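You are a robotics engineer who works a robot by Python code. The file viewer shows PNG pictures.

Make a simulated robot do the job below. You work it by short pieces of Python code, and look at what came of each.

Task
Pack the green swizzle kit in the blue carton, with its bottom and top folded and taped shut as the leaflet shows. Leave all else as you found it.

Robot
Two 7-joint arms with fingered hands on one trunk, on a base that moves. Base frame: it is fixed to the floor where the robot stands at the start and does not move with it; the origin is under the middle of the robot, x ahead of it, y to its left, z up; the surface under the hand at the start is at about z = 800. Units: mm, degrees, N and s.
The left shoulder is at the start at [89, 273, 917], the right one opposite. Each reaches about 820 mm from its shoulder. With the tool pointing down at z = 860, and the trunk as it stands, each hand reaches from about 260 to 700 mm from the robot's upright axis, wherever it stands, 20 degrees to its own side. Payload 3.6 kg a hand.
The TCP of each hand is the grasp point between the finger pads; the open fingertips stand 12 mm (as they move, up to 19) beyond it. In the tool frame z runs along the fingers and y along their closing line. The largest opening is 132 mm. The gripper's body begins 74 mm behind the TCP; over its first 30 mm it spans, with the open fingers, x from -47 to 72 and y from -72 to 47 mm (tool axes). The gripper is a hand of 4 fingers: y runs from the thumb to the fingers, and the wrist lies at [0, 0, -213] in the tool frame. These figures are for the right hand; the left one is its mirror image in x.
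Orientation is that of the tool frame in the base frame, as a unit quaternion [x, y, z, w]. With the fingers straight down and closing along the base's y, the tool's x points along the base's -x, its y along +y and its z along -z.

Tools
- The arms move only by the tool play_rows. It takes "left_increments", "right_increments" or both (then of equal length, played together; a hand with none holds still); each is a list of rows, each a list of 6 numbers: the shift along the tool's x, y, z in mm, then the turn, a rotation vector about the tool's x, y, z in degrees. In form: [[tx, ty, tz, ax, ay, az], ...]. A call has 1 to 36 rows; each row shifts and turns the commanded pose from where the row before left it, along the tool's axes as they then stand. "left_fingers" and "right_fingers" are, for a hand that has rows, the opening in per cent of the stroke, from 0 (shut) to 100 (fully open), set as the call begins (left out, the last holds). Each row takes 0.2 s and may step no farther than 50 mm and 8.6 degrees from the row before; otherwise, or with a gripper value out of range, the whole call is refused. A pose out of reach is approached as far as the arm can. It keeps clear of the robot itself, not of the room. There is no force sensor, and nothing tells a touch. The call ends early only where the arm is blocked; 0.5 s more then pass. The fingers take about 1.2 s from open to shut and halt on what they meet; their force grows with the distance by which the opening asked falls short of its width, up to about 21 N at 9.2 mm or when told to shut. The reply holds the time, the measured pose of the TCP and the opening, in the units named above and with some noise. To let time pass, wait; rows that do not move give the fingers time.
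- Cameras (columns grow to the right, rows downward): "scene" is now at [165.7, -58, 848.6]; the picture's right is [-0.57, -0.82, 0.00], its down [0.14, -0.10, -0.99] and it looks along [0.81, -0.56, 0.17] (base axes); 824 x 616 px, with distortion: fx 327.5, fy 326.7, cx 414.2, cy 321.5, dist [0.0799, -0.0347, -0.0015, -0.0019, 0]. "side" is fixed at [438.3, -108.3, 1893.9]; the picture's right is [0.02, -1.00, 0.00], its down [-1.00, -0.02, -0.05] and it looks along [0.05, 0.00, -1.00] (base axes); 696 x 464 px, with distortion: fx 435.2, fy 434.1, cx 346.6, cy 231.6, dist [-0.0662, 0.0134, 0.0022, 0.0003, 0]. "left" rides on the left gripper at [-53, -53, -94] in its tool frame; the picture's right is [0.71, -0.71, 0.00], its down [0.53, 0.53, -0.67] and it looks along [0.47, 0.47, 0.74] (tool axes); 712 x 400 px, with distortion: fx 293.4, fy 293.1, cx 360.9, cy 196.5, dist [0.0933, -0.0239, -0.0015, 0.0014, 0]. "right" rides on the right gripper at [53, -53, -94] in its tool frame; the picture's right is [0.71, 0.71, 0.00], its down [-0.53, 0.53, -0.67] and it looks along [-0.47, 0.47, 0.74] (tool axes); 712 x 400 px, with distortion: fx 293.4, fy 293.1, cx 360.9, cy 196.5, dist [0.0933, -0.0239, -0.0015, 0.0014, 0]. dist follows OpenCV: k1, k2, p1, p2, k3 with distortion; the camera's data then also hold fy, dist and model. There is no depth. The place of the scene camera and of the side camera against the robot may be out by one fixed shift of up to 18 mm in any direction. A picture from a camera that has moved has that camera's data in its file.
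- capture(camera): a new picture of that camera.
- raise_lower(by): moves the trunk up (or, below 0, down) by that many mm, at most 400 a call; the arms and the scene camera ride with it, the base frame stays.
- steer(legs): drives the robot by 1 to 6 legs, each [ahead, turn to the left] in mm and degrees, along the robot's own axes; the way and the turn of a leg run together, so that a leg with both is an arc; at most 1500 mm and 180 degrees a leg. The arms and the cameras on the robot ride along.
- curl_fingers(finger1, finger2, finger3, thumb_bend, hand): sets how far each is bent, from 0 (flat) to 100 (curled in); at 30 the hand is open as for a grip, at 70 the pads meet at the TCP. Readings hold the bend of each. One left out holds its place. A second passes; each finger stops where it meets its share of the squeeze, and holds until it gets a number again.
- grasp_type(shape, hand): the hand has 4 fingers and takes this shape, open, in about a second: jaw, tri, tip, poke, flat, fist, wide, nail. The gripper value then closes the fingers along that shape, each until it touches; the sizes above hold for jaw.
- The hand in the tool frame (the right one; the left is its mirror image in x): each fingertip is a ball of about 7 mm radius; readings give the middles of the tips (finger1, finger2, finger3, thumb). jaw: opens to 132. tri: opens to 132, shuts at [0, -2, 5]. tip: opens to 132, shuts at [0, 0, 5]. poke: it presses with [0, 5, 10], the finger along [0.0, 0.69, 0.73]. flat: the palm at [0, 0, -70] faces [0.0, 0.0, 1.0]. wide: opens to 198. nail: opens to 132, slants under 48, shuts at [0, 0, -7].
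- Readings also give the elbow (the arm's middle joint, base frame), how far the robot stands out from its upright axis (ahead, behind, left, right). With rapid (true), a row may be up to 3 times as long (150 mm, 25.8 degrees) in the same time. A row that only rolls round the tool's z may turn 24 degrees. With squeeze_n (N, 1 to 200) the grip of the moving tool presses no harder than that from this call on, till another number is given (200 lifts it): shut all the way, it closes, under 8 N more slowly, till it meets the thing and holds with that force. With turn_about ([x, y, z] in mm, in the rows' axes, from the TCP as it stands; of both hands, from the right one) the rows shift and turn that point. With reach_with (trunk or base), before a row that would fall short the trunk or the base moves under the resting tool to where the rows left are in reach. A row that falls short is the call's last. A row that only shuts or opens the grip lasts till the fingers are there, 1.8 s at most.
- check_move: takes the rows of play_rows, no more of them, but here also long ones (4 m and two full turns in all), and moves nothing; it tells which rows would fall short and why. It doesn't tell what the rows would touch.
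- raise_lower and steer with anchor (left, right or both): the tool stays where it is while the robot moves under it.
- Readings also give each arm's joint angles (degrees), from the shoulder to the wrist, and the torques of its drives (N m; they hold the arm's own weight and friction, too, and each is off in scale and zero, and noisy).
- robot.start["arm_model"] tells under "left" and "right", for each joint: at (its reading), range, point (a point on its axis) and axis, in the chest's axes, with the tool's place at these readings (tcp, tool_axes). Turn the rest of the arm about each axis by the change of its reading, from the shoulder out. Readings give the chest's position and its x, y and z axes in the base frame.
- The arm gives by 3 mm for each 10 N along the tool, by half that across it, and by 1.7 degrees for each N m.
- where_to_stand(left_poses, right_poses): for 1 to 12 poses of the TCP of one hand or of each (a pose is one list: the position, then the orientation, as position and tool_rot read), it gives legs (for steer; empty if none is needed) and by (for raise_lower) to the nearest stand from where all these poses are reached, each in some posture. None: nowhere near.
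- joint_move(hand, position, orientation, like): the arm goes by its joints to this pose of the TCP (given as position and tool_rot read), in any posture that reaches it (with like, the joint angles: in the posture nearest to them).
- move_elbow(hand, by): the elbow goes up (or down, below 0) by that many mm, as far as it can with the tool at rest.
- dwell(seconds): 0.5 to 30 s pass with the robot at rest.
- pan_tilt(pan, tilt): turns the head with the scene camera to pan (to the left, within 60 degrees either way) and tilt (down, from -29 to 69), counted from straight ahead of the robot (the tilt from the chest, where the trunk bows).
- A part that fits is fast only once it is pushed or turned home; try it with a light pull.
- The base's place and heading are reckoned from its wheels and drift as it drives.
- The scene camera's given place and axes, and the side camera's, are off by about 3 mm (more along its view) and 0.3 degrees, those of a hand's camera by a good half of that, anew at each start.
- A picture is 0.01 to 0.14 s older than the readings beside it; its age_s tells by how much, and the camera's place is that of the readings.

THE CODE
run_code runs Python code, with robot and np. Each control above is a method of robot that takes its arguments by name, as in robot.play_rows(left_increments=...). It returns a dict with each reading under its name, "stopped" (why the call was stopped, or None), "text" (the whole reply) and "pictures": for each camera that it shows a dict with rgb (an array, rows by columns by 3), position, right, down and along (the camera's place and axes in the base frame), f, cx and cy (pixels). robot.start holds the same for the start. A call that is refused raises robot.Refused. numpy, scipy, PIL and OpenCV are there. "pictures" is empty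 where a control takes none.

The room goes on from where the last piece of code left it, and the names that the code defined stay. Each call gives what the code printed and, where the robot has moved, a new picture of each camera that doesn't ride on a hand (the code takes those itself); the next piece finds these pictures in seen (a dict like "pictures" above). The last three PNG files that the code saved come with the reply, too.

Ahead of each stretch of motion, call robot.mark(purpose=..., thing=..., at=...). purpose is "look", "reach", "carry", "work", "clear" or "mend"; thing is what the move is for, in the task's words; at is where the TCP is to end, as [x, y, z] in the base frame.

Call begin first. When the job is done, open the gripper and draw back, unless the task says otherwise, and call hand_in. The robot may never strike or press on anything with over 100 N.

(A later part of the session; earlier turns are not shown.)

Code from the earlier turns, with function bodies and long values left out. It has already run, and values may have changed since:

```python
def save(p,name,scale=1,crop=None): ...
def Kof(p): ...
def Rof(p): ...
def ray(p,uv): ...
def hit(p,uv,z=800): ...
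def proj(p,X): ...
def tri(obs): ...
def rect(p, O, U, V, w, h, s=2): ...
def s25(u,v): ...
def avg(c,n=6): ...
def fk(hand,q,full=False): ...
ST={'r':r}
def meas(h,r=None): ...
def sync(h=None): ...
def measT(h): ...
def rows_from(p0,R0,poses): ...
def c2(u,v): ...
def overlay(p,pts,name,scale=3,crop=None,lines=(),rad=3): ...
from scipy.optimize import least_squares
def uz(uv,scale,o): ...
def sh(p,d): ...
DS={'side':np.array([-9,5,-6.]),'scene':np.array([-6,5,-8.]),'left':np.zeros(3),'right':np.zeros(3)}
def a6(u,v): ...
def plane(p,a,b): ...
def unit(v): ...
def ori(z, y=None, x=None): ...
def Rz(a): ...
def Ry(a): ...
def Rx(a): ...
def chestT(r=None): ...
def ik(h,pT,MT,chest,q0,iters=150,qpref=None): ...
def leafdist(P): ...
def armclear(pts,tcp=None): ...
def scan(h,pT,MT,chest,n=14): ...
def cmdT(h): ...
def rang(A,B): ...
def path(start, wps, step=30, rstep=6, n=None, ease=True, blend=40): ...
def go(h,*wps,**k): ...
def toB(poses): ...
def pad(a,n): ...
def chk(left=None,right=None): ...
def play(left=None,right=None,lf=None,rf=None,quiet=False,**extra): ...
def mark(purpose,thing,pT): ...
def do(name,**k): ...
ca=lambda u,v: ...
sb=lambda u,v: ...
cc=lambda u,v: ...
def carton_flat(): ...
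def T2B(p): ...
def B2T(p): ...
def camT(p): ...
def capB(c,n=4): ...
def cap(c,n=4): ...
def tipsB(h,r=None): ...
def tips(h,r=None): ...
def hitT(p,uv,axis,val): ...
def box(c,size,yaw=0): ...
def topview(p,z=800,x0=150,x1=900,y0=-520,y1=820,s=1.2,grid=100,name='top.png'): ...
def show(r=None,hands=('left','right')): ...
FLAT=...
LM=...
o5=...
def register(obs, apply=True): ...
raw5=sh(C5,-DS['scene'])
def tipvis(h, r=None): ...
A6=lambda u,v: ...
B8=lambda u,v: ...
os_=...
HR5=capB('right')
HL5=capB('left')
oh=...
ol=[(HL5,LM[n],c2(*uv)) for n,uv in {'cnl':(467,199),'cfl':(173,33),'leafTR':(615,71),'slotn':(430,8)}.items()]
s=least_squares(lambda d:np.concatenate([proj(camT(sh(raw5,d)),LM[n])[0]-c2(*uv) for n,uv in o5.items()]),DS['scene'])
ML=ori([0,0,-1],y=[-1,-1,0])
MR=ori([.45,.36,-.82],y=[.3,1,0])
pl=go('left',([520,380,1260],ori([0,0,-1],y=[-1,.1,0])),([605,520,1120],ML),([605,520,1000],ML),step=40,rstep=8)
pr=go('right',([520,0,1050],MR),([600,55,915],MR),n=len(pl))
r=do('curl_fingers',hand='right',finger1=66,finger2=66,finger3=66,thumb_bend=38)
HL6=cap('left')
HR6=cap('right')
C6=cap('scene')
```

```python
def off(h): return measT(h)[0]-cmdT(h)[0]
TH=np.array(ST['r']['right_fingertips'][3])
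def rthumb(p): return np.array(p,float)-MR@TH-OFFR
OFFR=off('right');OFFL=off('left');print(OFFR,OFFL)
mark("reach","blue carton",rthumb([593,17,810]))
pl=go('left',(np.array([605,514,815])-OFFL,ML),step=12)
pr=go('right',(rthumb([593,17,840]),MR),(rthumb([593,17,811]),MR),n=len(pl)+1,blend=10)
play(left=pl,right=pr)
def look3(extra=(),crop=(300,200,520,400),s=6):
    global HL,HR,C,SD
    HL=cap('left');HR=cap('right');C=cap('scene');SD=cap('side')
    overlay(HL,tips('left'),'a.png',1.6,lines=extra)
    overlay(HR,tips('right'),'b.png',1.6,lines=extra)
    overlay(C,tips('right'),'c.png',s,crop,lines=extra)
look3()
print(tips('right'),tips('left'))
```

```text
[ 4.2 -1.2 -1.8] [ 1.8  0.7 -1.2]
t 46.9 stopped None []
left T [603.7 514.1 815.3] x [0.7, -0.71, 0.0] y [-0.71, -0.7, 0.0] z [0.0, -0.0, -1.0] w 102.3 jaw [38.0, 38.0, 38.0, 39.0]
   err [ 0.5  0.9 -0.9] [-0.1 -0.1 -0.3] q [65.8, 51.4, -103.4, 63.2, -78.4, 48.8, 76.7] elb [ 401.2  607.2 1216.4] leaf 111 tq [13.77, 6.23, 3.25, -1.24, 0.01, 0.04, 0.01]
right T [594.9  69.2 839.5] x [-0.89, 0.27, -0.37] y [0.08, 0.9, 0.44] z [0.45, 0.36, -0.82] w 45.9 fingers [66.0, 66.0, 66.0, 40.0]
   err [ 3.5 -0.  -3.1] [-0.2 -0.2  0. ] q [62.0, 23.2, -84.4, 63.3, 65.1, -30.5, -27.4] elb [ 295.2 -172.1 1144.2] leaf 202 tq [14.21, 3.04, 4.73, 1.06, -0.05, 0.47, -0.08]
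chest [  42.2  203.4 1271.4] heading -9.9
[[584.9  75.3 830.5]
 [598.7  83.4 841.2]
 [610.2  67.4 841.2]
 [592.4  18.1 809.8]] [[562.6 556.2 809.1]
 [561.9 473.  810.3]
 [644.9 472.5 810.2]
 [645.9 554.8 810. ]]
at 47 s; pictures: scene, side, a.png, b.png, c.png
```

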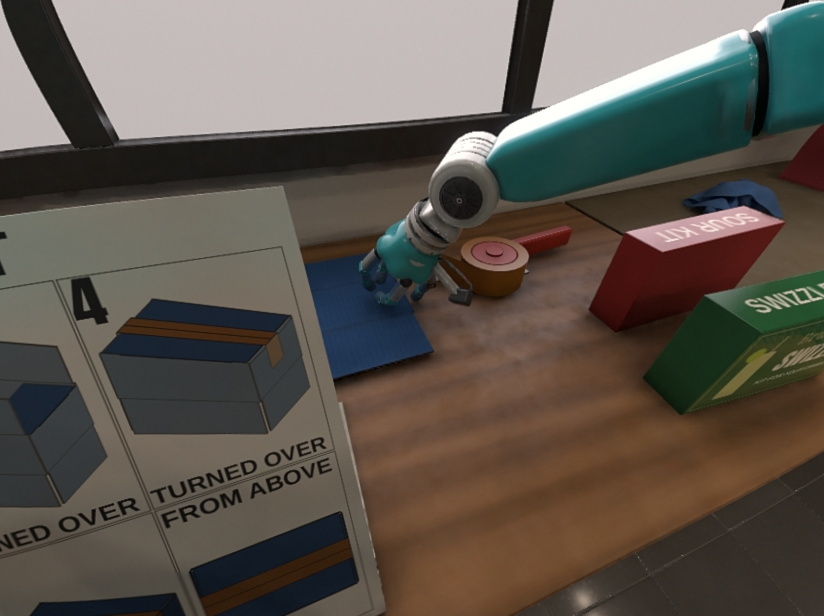

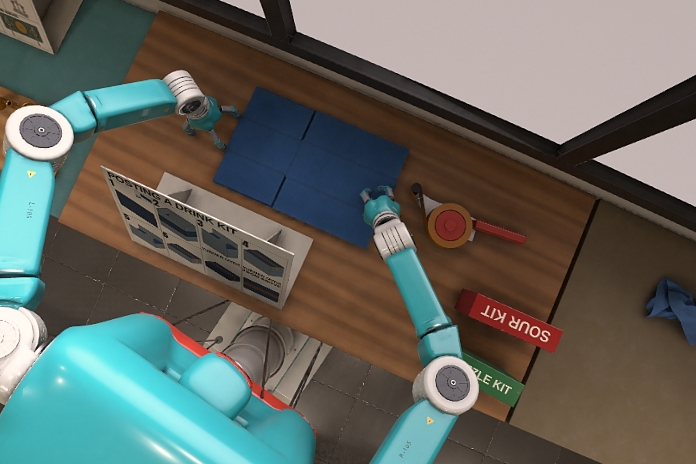

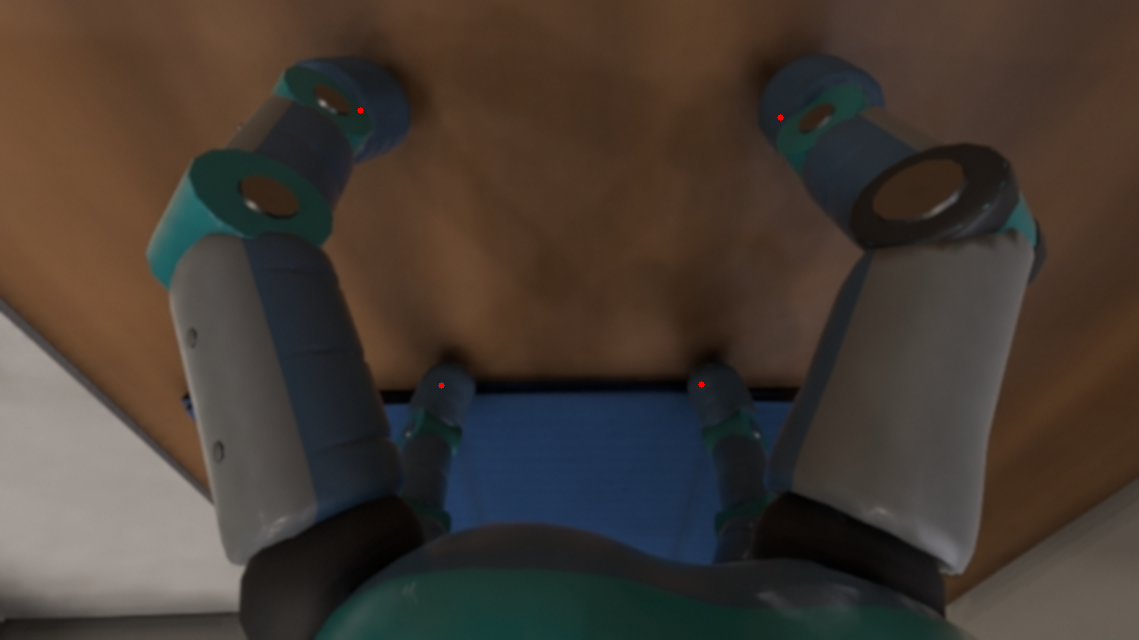

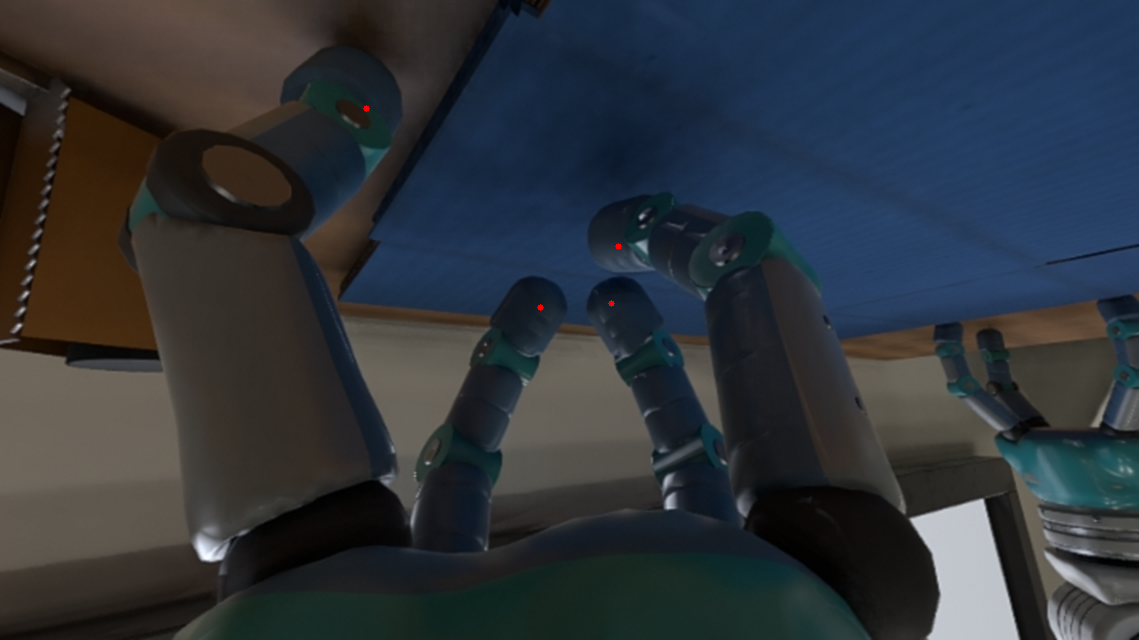

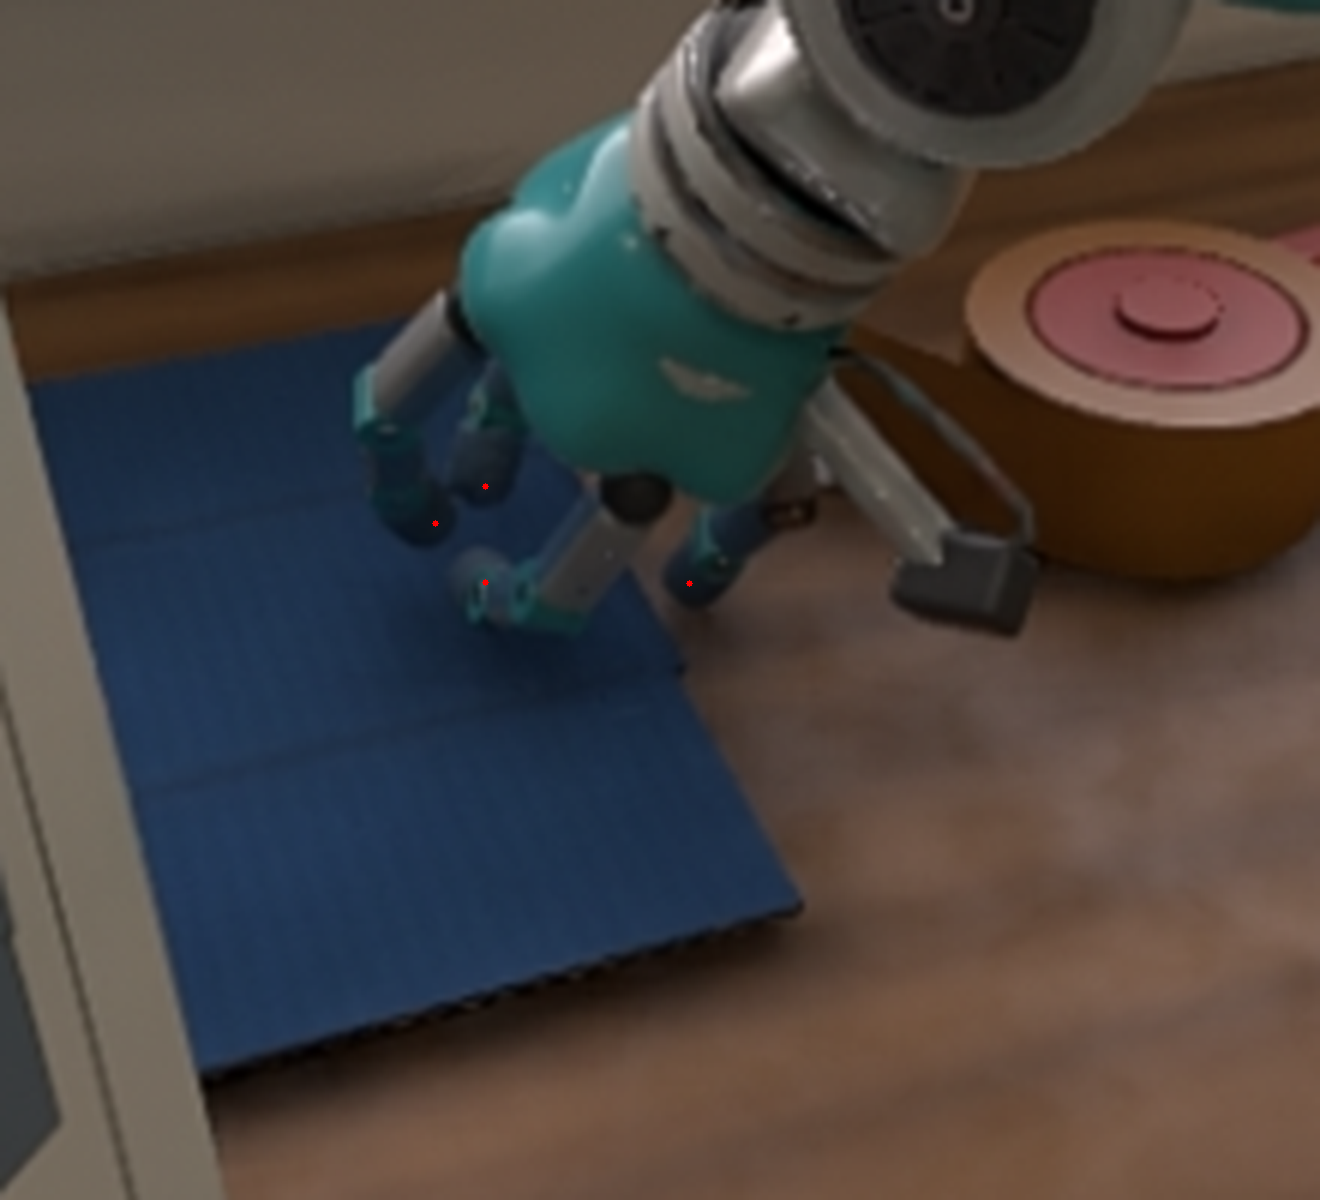

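```python
h16=lambda u,v:uz((u,v),1.6,(0,0))
print(tri([(HR6,c2(531,62)),(HR,h16(372,221))]))
print('right fold top edge',hitT(HR,[h16(372,221),h16(440,122),h16(512,12)],2,812))
print('right fold bottom edge',hitT(HR,[h16(432,110),h16(500,3)],2,806))
print('left fold top',hitT(HL,[h16(480,394),h16(680,391)],2,806),hitT(HL6,[c2(590,381),c2(860,377)],2,806))
print('left fold bottom',hitT(HL,[h16(480,381),h16(680,378)],2,800))
print('blade',hitT(HR,h16(66,90),2,804),hitT(HR,h16(17,340),2,857),tri([(HR,h16(17,340)),(HR6,c2(168,24))]))
print(ST['r']['right_fingertips'])
save(HR,'a.png',5,(0,0,330,250));save(HL,'b.png',5,(220,180,520,330))
```

```text
(array([674.8,  35.7, 797.6]), [0.18655307751935207, 0.18655307751931066])
right fold top edge [[641.7  29.3 812. ]
 [585.8  30.6 812. ]
 [554.7  31.2 812. ]]
right fold bottom edge [[591.1  30.6 806. ]
 [559.6  31.6 806. ]]
left fold top [[572.2 462.6 806. ]
 [640.  463.9 806. ]] [[560.6 461.  806. ]
 [655.5 462.5 806. ]]
left fold bottom [[571.2 462.3 800. ]
 [641.1 463.5 800. ]]
blade [627.2 -28.6 804. ] [606.7 -23.2 857. ] (array([644. , -35. , 850.9]), [2.6890207672412467, 2.6890207672412627])
[[13.9, 0.7, 5.0], [-0.2, 13.8, 5.4], [-14.7, 0.4, 4.9], [-0.2, -58.9, 4.9]]
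at 47 s; pictures: a.png, b.png
```

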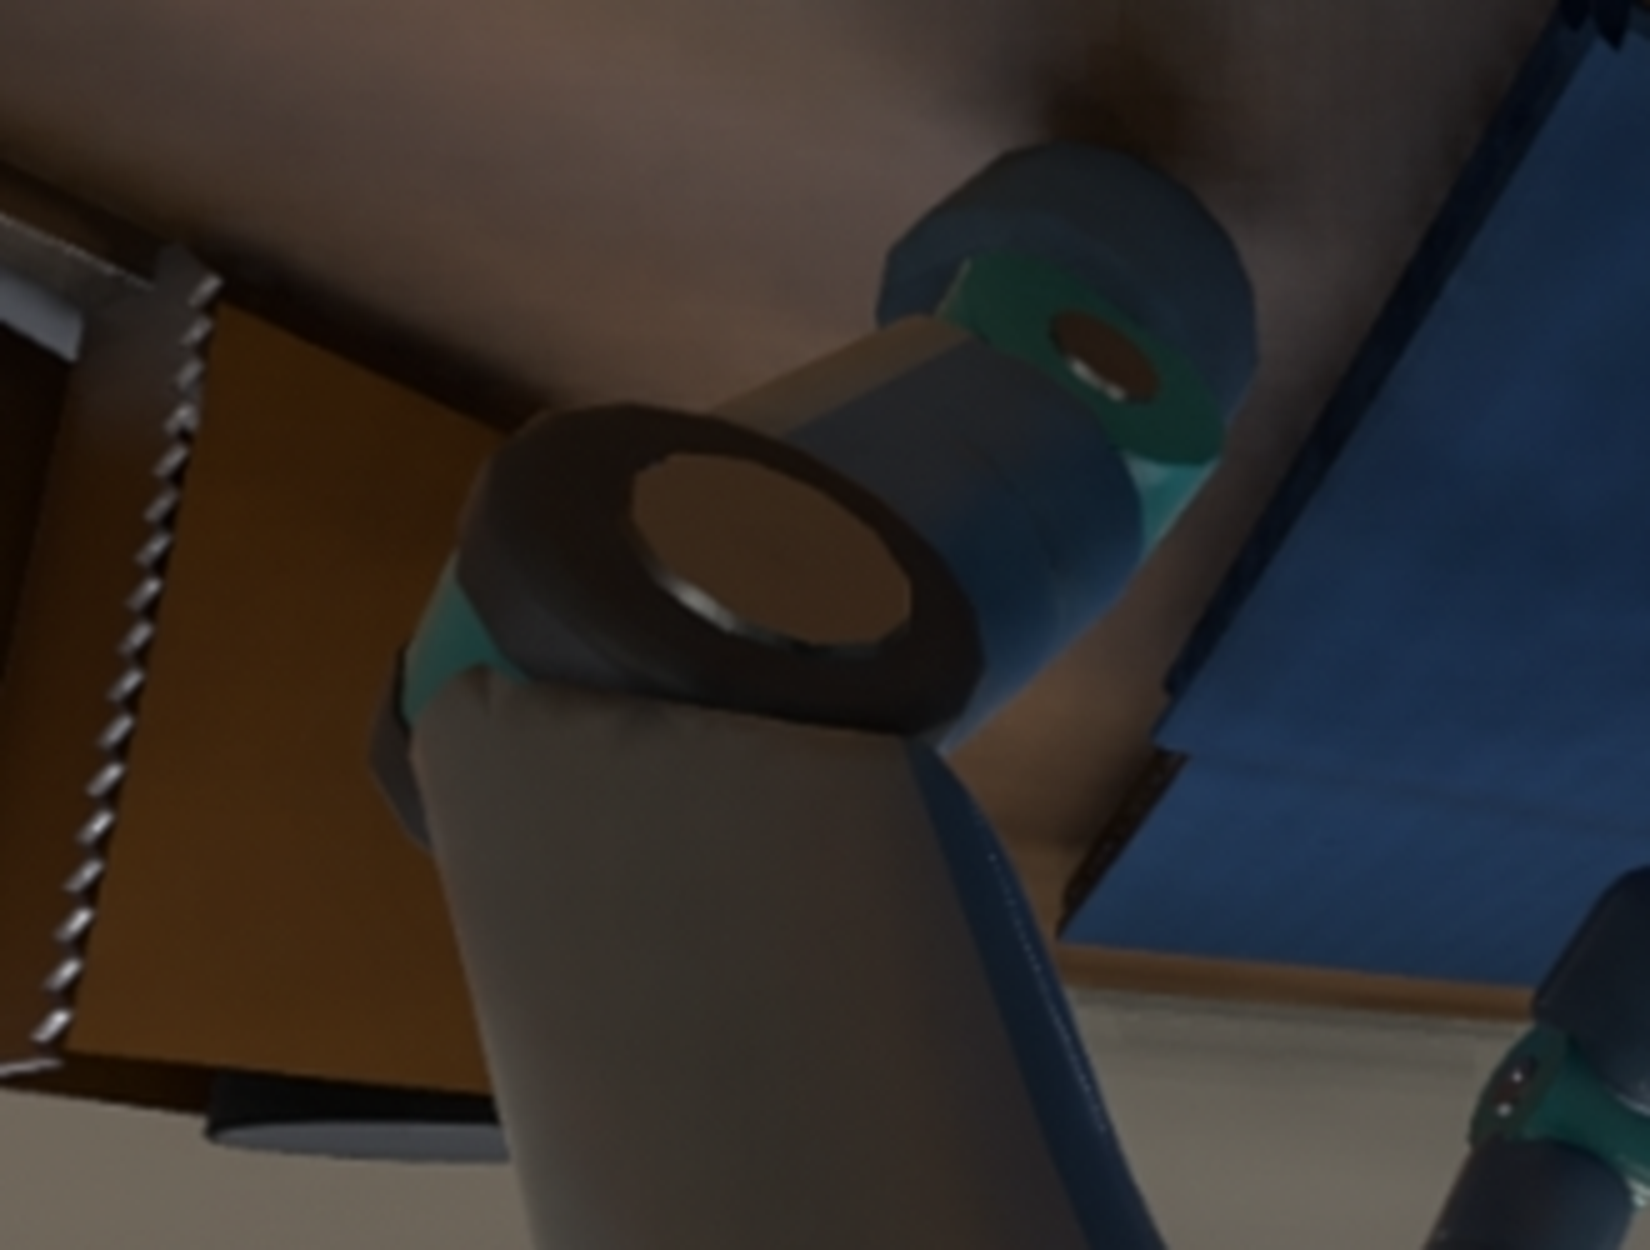

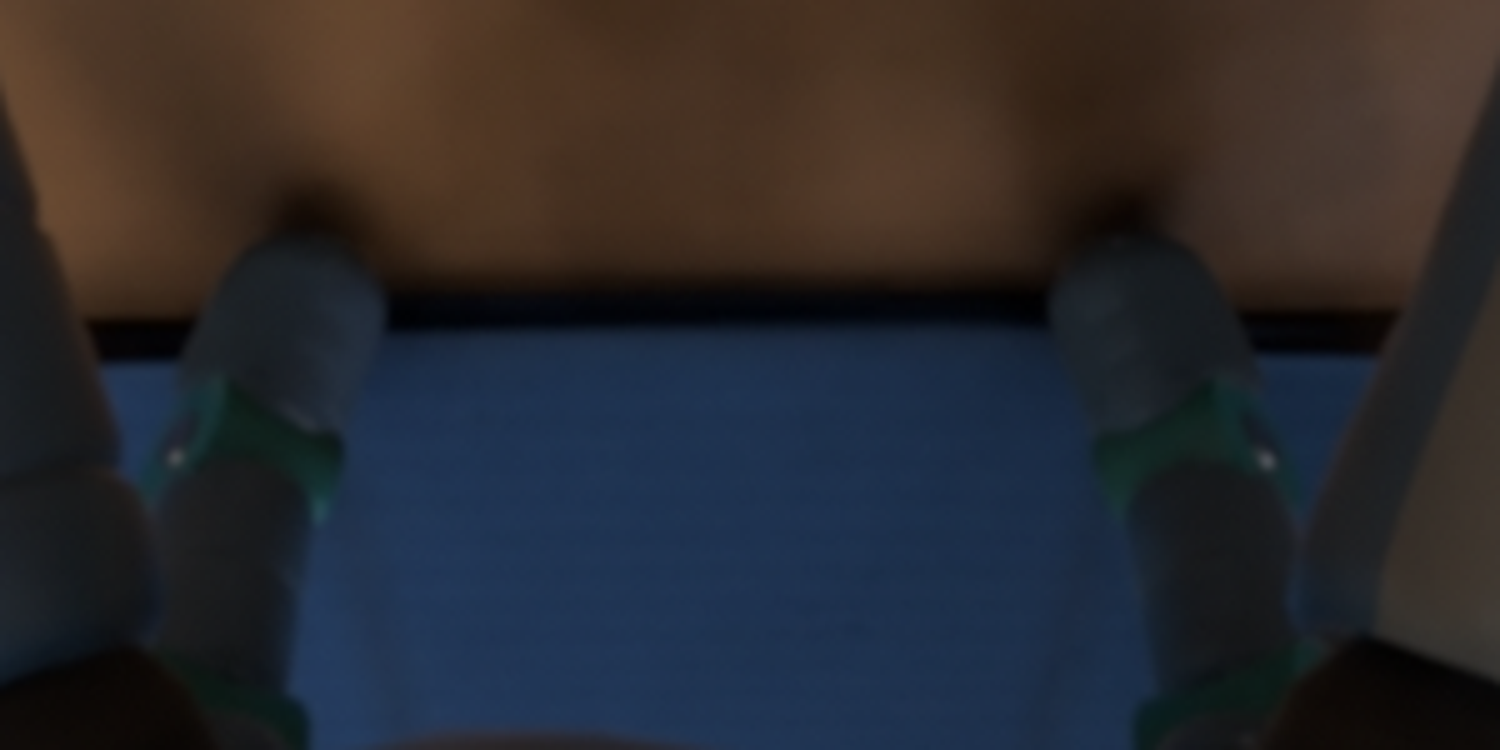

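```python
L_0=cmdT('left')[0]+[0,-6,-2];R_0=cmdT('right')[0]+[0,7,-1.5]
def openposes(ths):
    pl=[];pr=[]
    for t in ths:
        h=165*(np.sin(np.radians(t))-np.sin(np.radians(2)));s=165*(np.cos(np.radians(2))-np.cos(np.radians(t)))
        pl.append((L_0+[0,-s,0],ML));pr.append((R_0+[0,0,h],MR))
    return pl,pr
mark("work","blue carton (open it up)",R_0+[0,0,64])
pl0=go('left',(L_0,ML),n=3);pr0=go('right',(R_0,MR),n=3)
pl,pr=openposes([2,3.5,6,9,12.5,16,19.5,22.5,25])
play(left=pl0+pl,right=pr0+pr)
look3(crop=(280,150,520,400),s=5)
print(tips('right'),tips('left'))
```

```text
t 49.7 stopped None []
left T [605.1 493.7 814.2] x [0.7, -0.71, 0.0] y [-0.71, -0.7, 0.0] z [0.0, -0.0, -1.0] w 104.7 jaw [38.0, 38.0, 38.0, 38.0]
   err [1.9 1.8 0. ] [-0.1 -0.1 -0.3] q [66.6, 49.2, -103.7, 63.3, -79.3, 49.0, 79.5] elb [ 407.1  596.  1211. ] leaf 112 tq [13.76, 5.57, 3.2, -1.36, 0.07, 0.04, 0.0]
right T [593.7  75.1 904.2] x [-0.89, 0.27, -0.37] y [0.09, 0.9, 0.44] z [0.45, 0.35, -0.82] w 46.8 fingers [66.0, 66.0, 66.0, 40.0]
   err [ 2.3 -1.1 -0.9] [-0.3 -0.2 -0.1] q [67.4, 28.5, -83.4, 74.4, 63.7, -36.8, -19.9] elb [ 304.1 -192.5 1177.7] leaf 189 tq [14.99, 3.47, 5.38, 0.91, -0.04, 0.39, -0.08]
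chest [  42.2  203.4 1271.5] heading -9.9
[[583.7  81.2 895.2]
 [597.5  89.3 905.9]
 [609.   73.3 905.9]
 [590.7  23.6 873.4]] [[564.  535.7 808. ]
 [563.4 452.6 809.2]
 [646.4 452.  809.1]
 [647.9 536.5 809.2]]
at 50 s; pictures: scene, side, a.png, b.png, c.png
```

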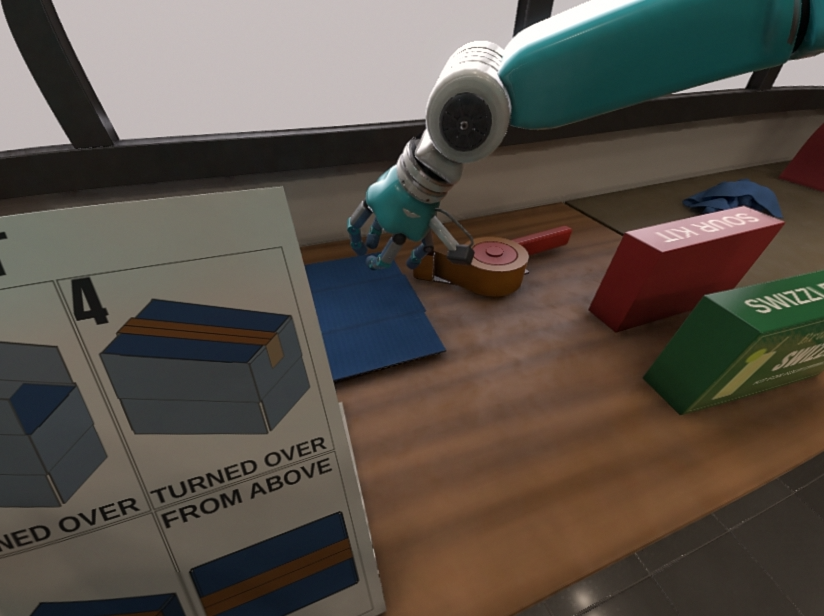

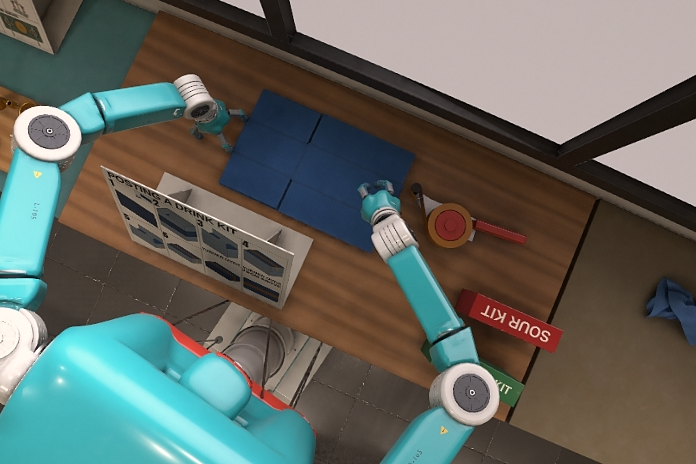

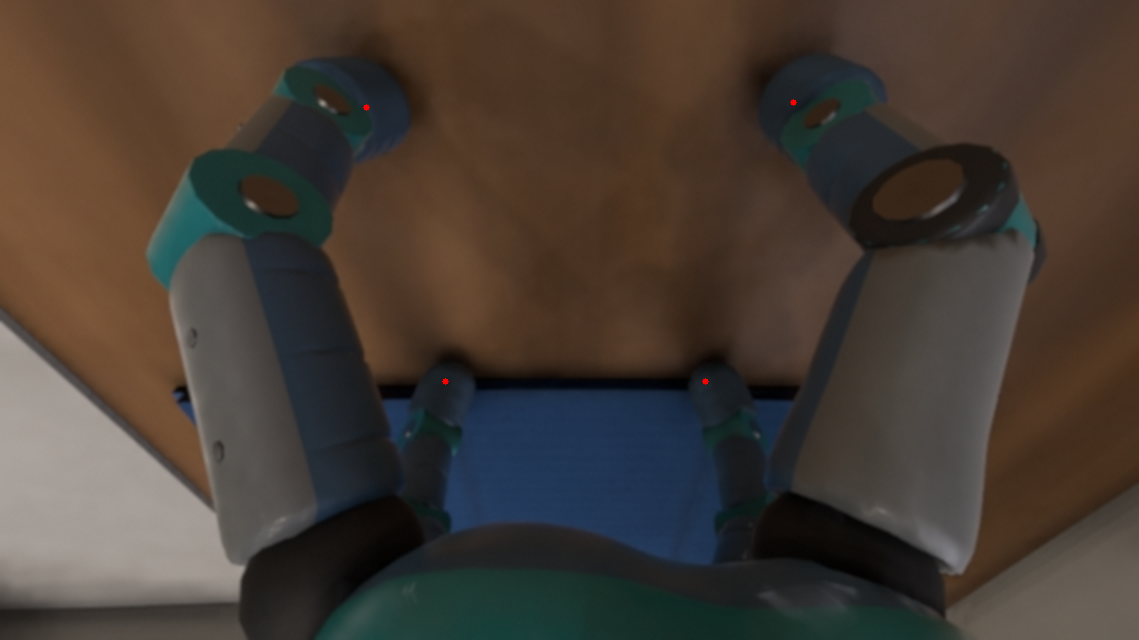

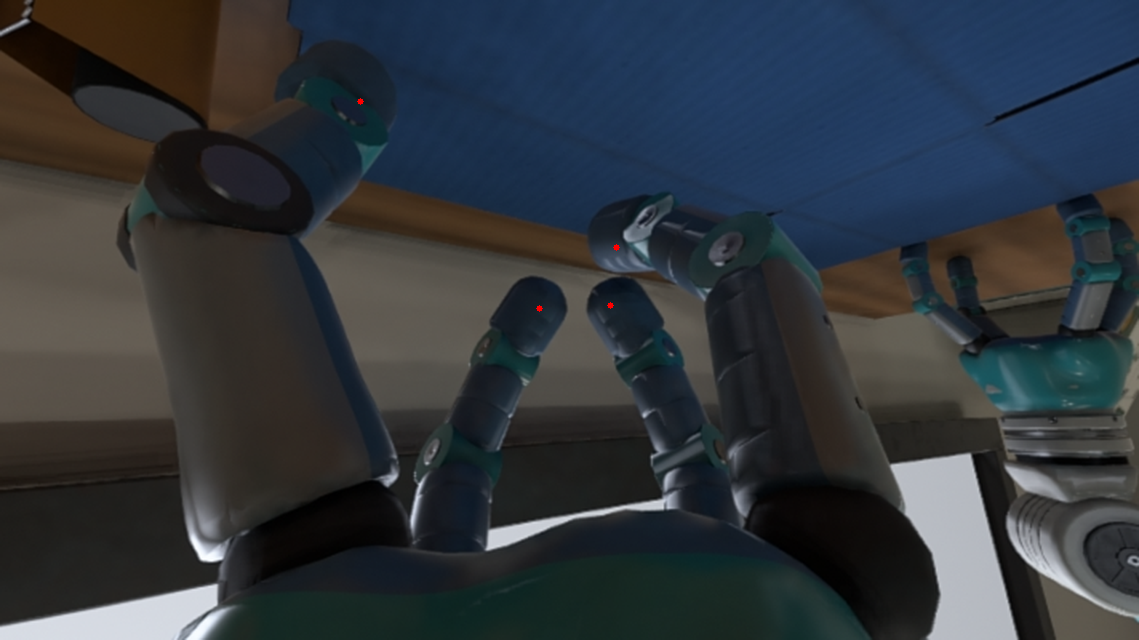

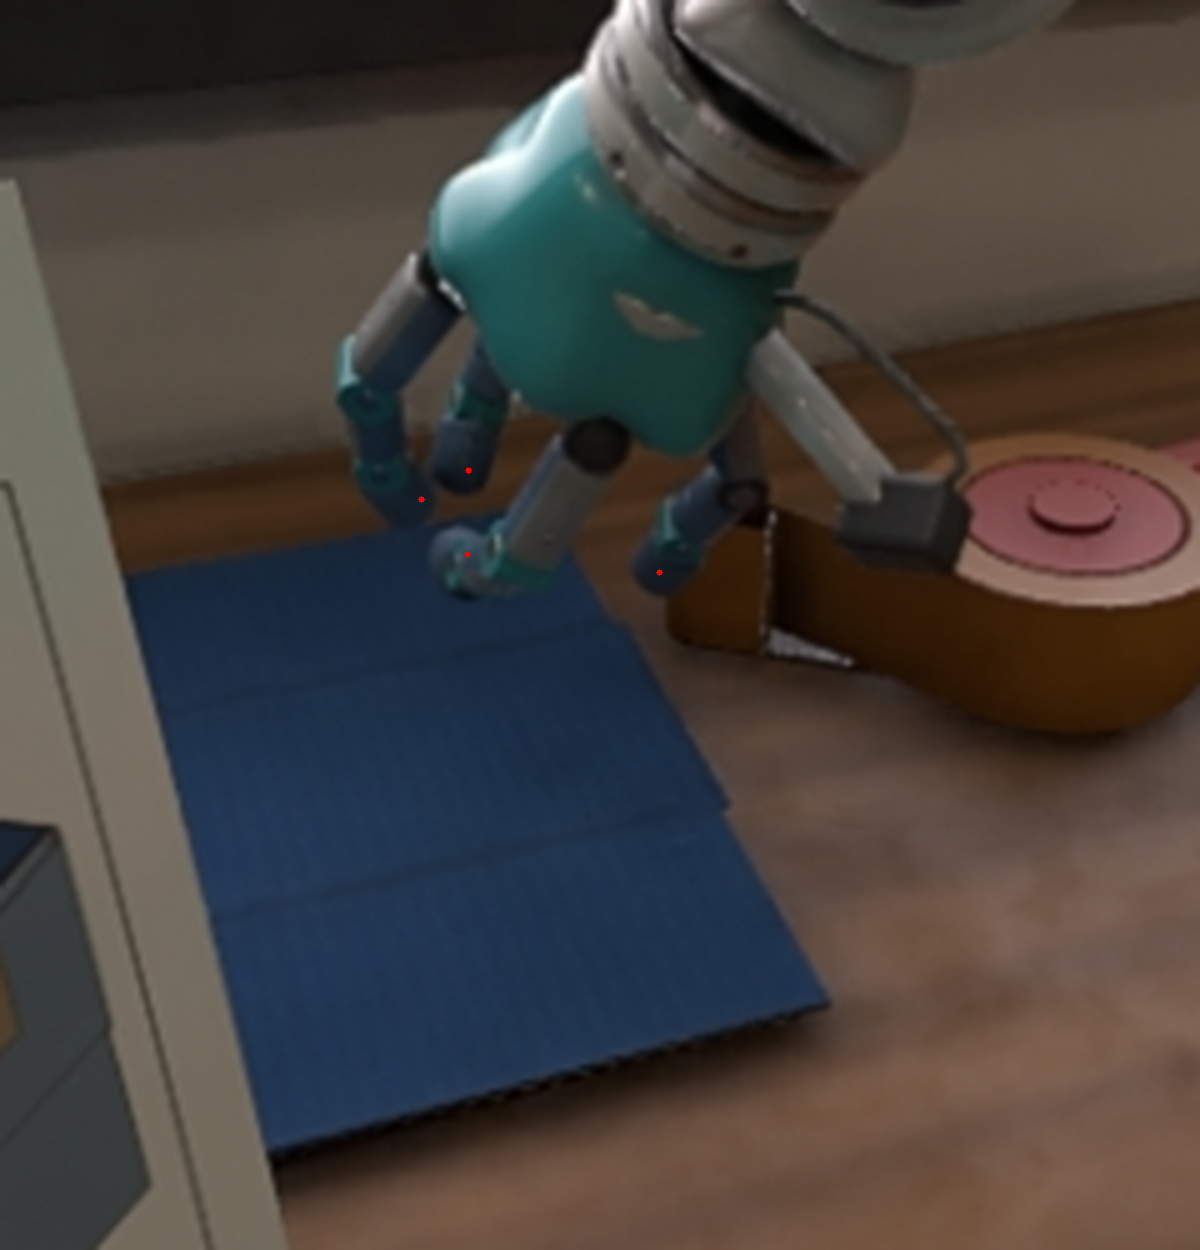

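```python
print('left fold top',hitT(HL,[h16(480,390),h16(680,388)],2,806),'bottom',hitT(HL,[h16(480,378),h16(680,376)],2,800))
c5=lambda u,v:uz((u,v),5,(280,150))
print('right fold',hitT(C,[c5(730,802),c5(625,627),c5(831,1003)],2,812))
print('slot',hitT(HR,[h16(988,124),h16(1130,62)],2,812),hitT(HR,[h16(289,22)],2,812))
print('slot before',hitT(camT(capB('right',1)),[h16(988,124)],2,812))
topview(SD,z=810,x0=440,x1=780,y0=-60,y1=520,s=2.8,grid=50)
save(HR,'a.png',5,(100,0,330,150))
```

```text
left fold top [[572.7 444.1 806. ]
 [639.9 444.7 806. ]] bottom [[571.7 443.2 800. ]
 [641.1 443.8 800. ]]
right fold [[553.4  14.1 812. ]
 [653.7  14.1 812. ]
 [466.4  19.  812. ]]
slot [[556.  278.4 812. ]
 [515.1 276.9 812. ]] [652.   13.3 812. ]
slot before [556.  278.4 812. ]
at 50 s; pictures: top.png, a.png
```

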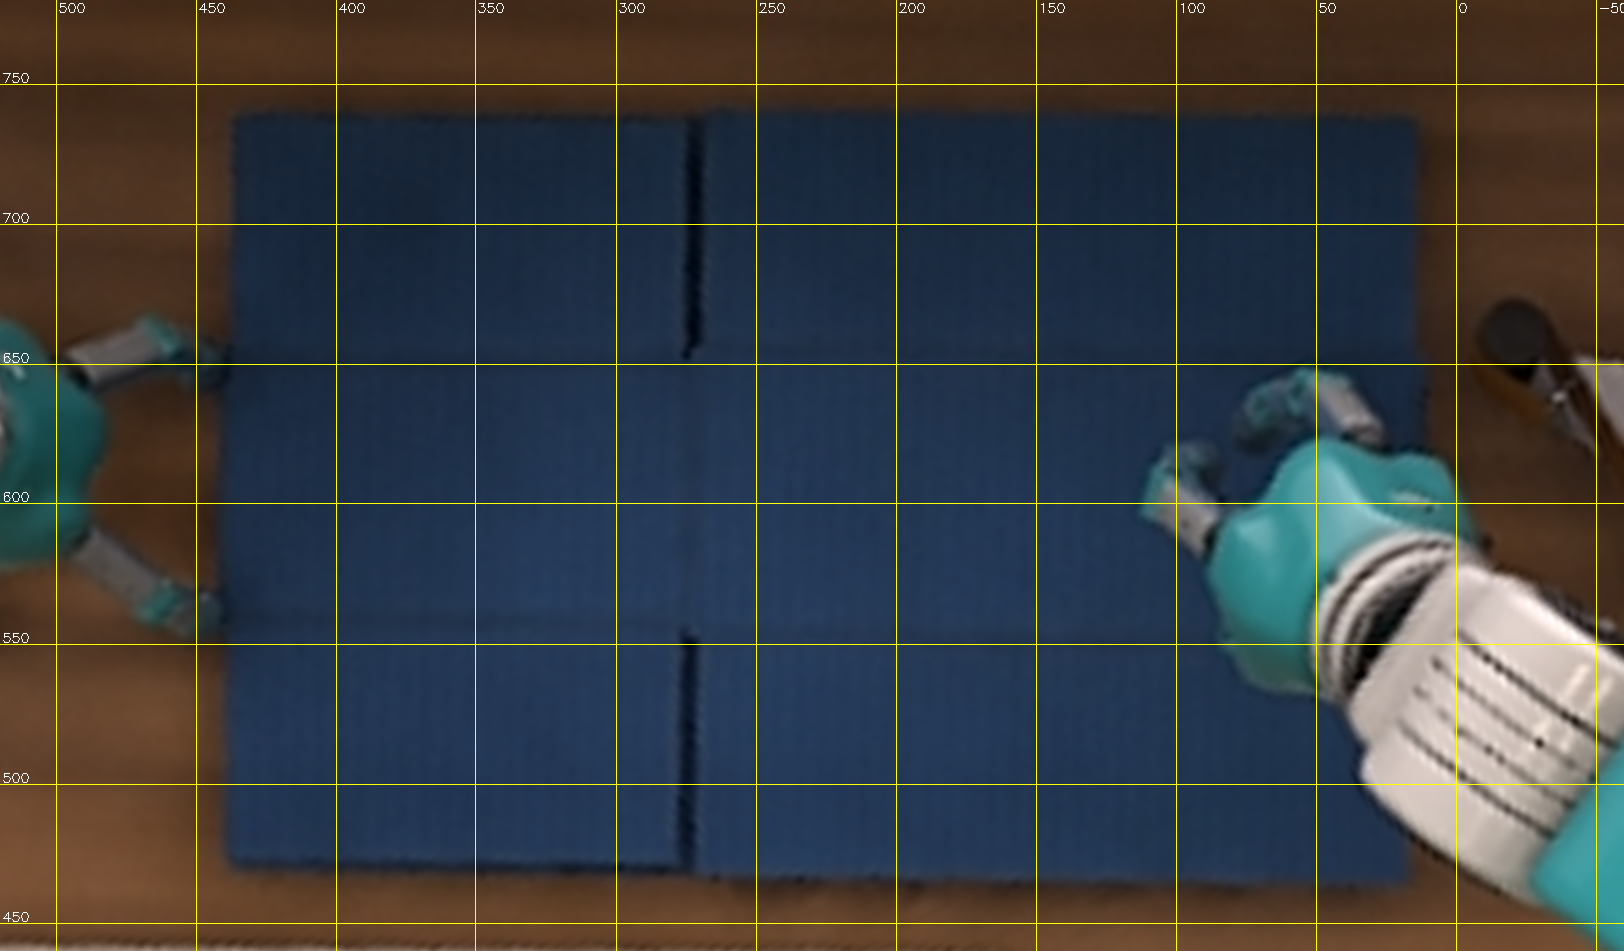

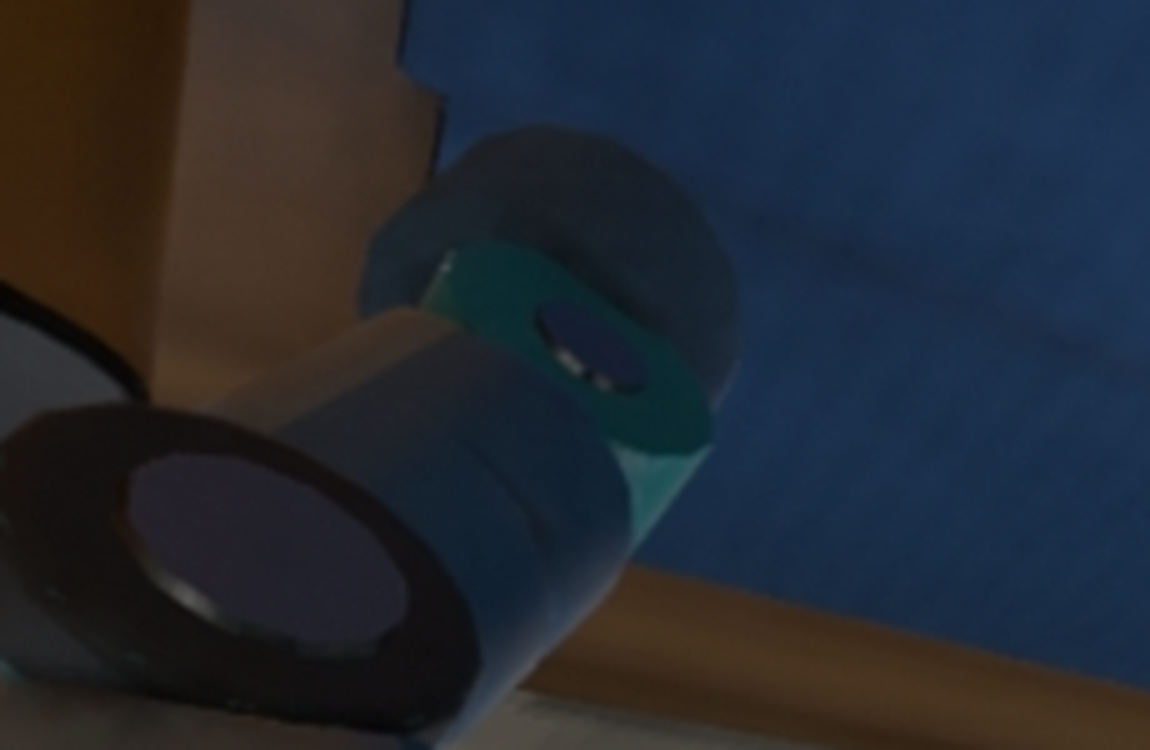

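```python
OFFR=off('right');TH=np.array(ST['r']['right_fingertips'][3])
mark("mend","blue carton",rthumb([593,4,808]))
play(right=go('right',(rthumb([593,1,845]),MR),(rthumb([593,1,812]),MR),(rthumb([593,4,808]),MR),step=12,blend=6))
print(tips('right'))
r=do('curl_fingers',hand='right',thumb_bend=50);show()
print(tips('right'),tips('left'))
look3(crop=(280,150,520,400),s=5)
```

```text
t 51.7 stopped None []
right T [596.4  55.8 839.7] x [-0.89, 0.27, -0.38] y [0.08, 0.9, 0.44] z [0.45, 0.36, -0.82] w 46.8 fingers [66.0, 66.0, 66.0, 40.0]
   err [ 2.7 -0.6 -0.2] [-0.2 -0.3 -0. ] q [61.8, 24.4, -84.6, 63.0, 67.2, -29.7, -29.9] elb [ 296.9 -174.2 1149.9] leaf 214 tq [14.27, 3.39, 4.2, 1.56, -0.09, 0.21, 0.03]
chest [  42.1  203.5 1271.6] heading -9.9
[[586.4  62.  830.7]
 [600.2  70.1 841.4]
 [611.7  54.  841.4]
 [593.5   4.4 808.8]]
t 53.0 stopped None []
left T [606.  495.5 813.5] x [0.7, -0.71, -0.0] y [-0.71, -0.7, -0.0] z [-0.0, 0.0, -1.0] w 104.9 jaw [38.0, 39.0, 39.0, 38.0]
   err [ 2.8  3.6 -0.7] [ 0.1  0.1 -0.3] q [66.5, 49.5, -103.7, 63.3, -79.3, 49.1, 79.2] elb [ 405.5  596.1 1213. ] leaf 111 tq [14.0, 3.45, 4.44, 0.25, 0.54, -0.56, 0.15]
right T [597.6  51.8 838.2] x [-0.89, 0.27, -0.37] y [0.09, 0.9, 0.43] z [0.45, 0.35, -0.82] w 31.7 fingers [66.0, 66.0, 66.0, 48.0]
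   err [ 3.9 -4.6 -1.7] [-0.5 -0.1 -0.2] q [61.8, 24.6, -84.8, 62.9, 67.1, -29.9, -29.9] elb [ 295.9 -180.4 1145.3] leaf 217 tq [15.48, -0.18, 5.66, 3.48, 0.37, 1.26, 0.01]
chest [  42.1  203.2 1271.5] heading -9.9
[[587.6  57.9 829.2]
 [601.4  66.  839.8]
 [612.9  50.  839.9]
 [596.3  13.8 814.4]] [[564.9 537.5 807.7]
 [565.  455.3 807.6]
 [646.4 454.3 808. ]
 [648.7 538.3 808.5]]
at 53 s; pictures: scene, side, a.png, b.png, c.png
```

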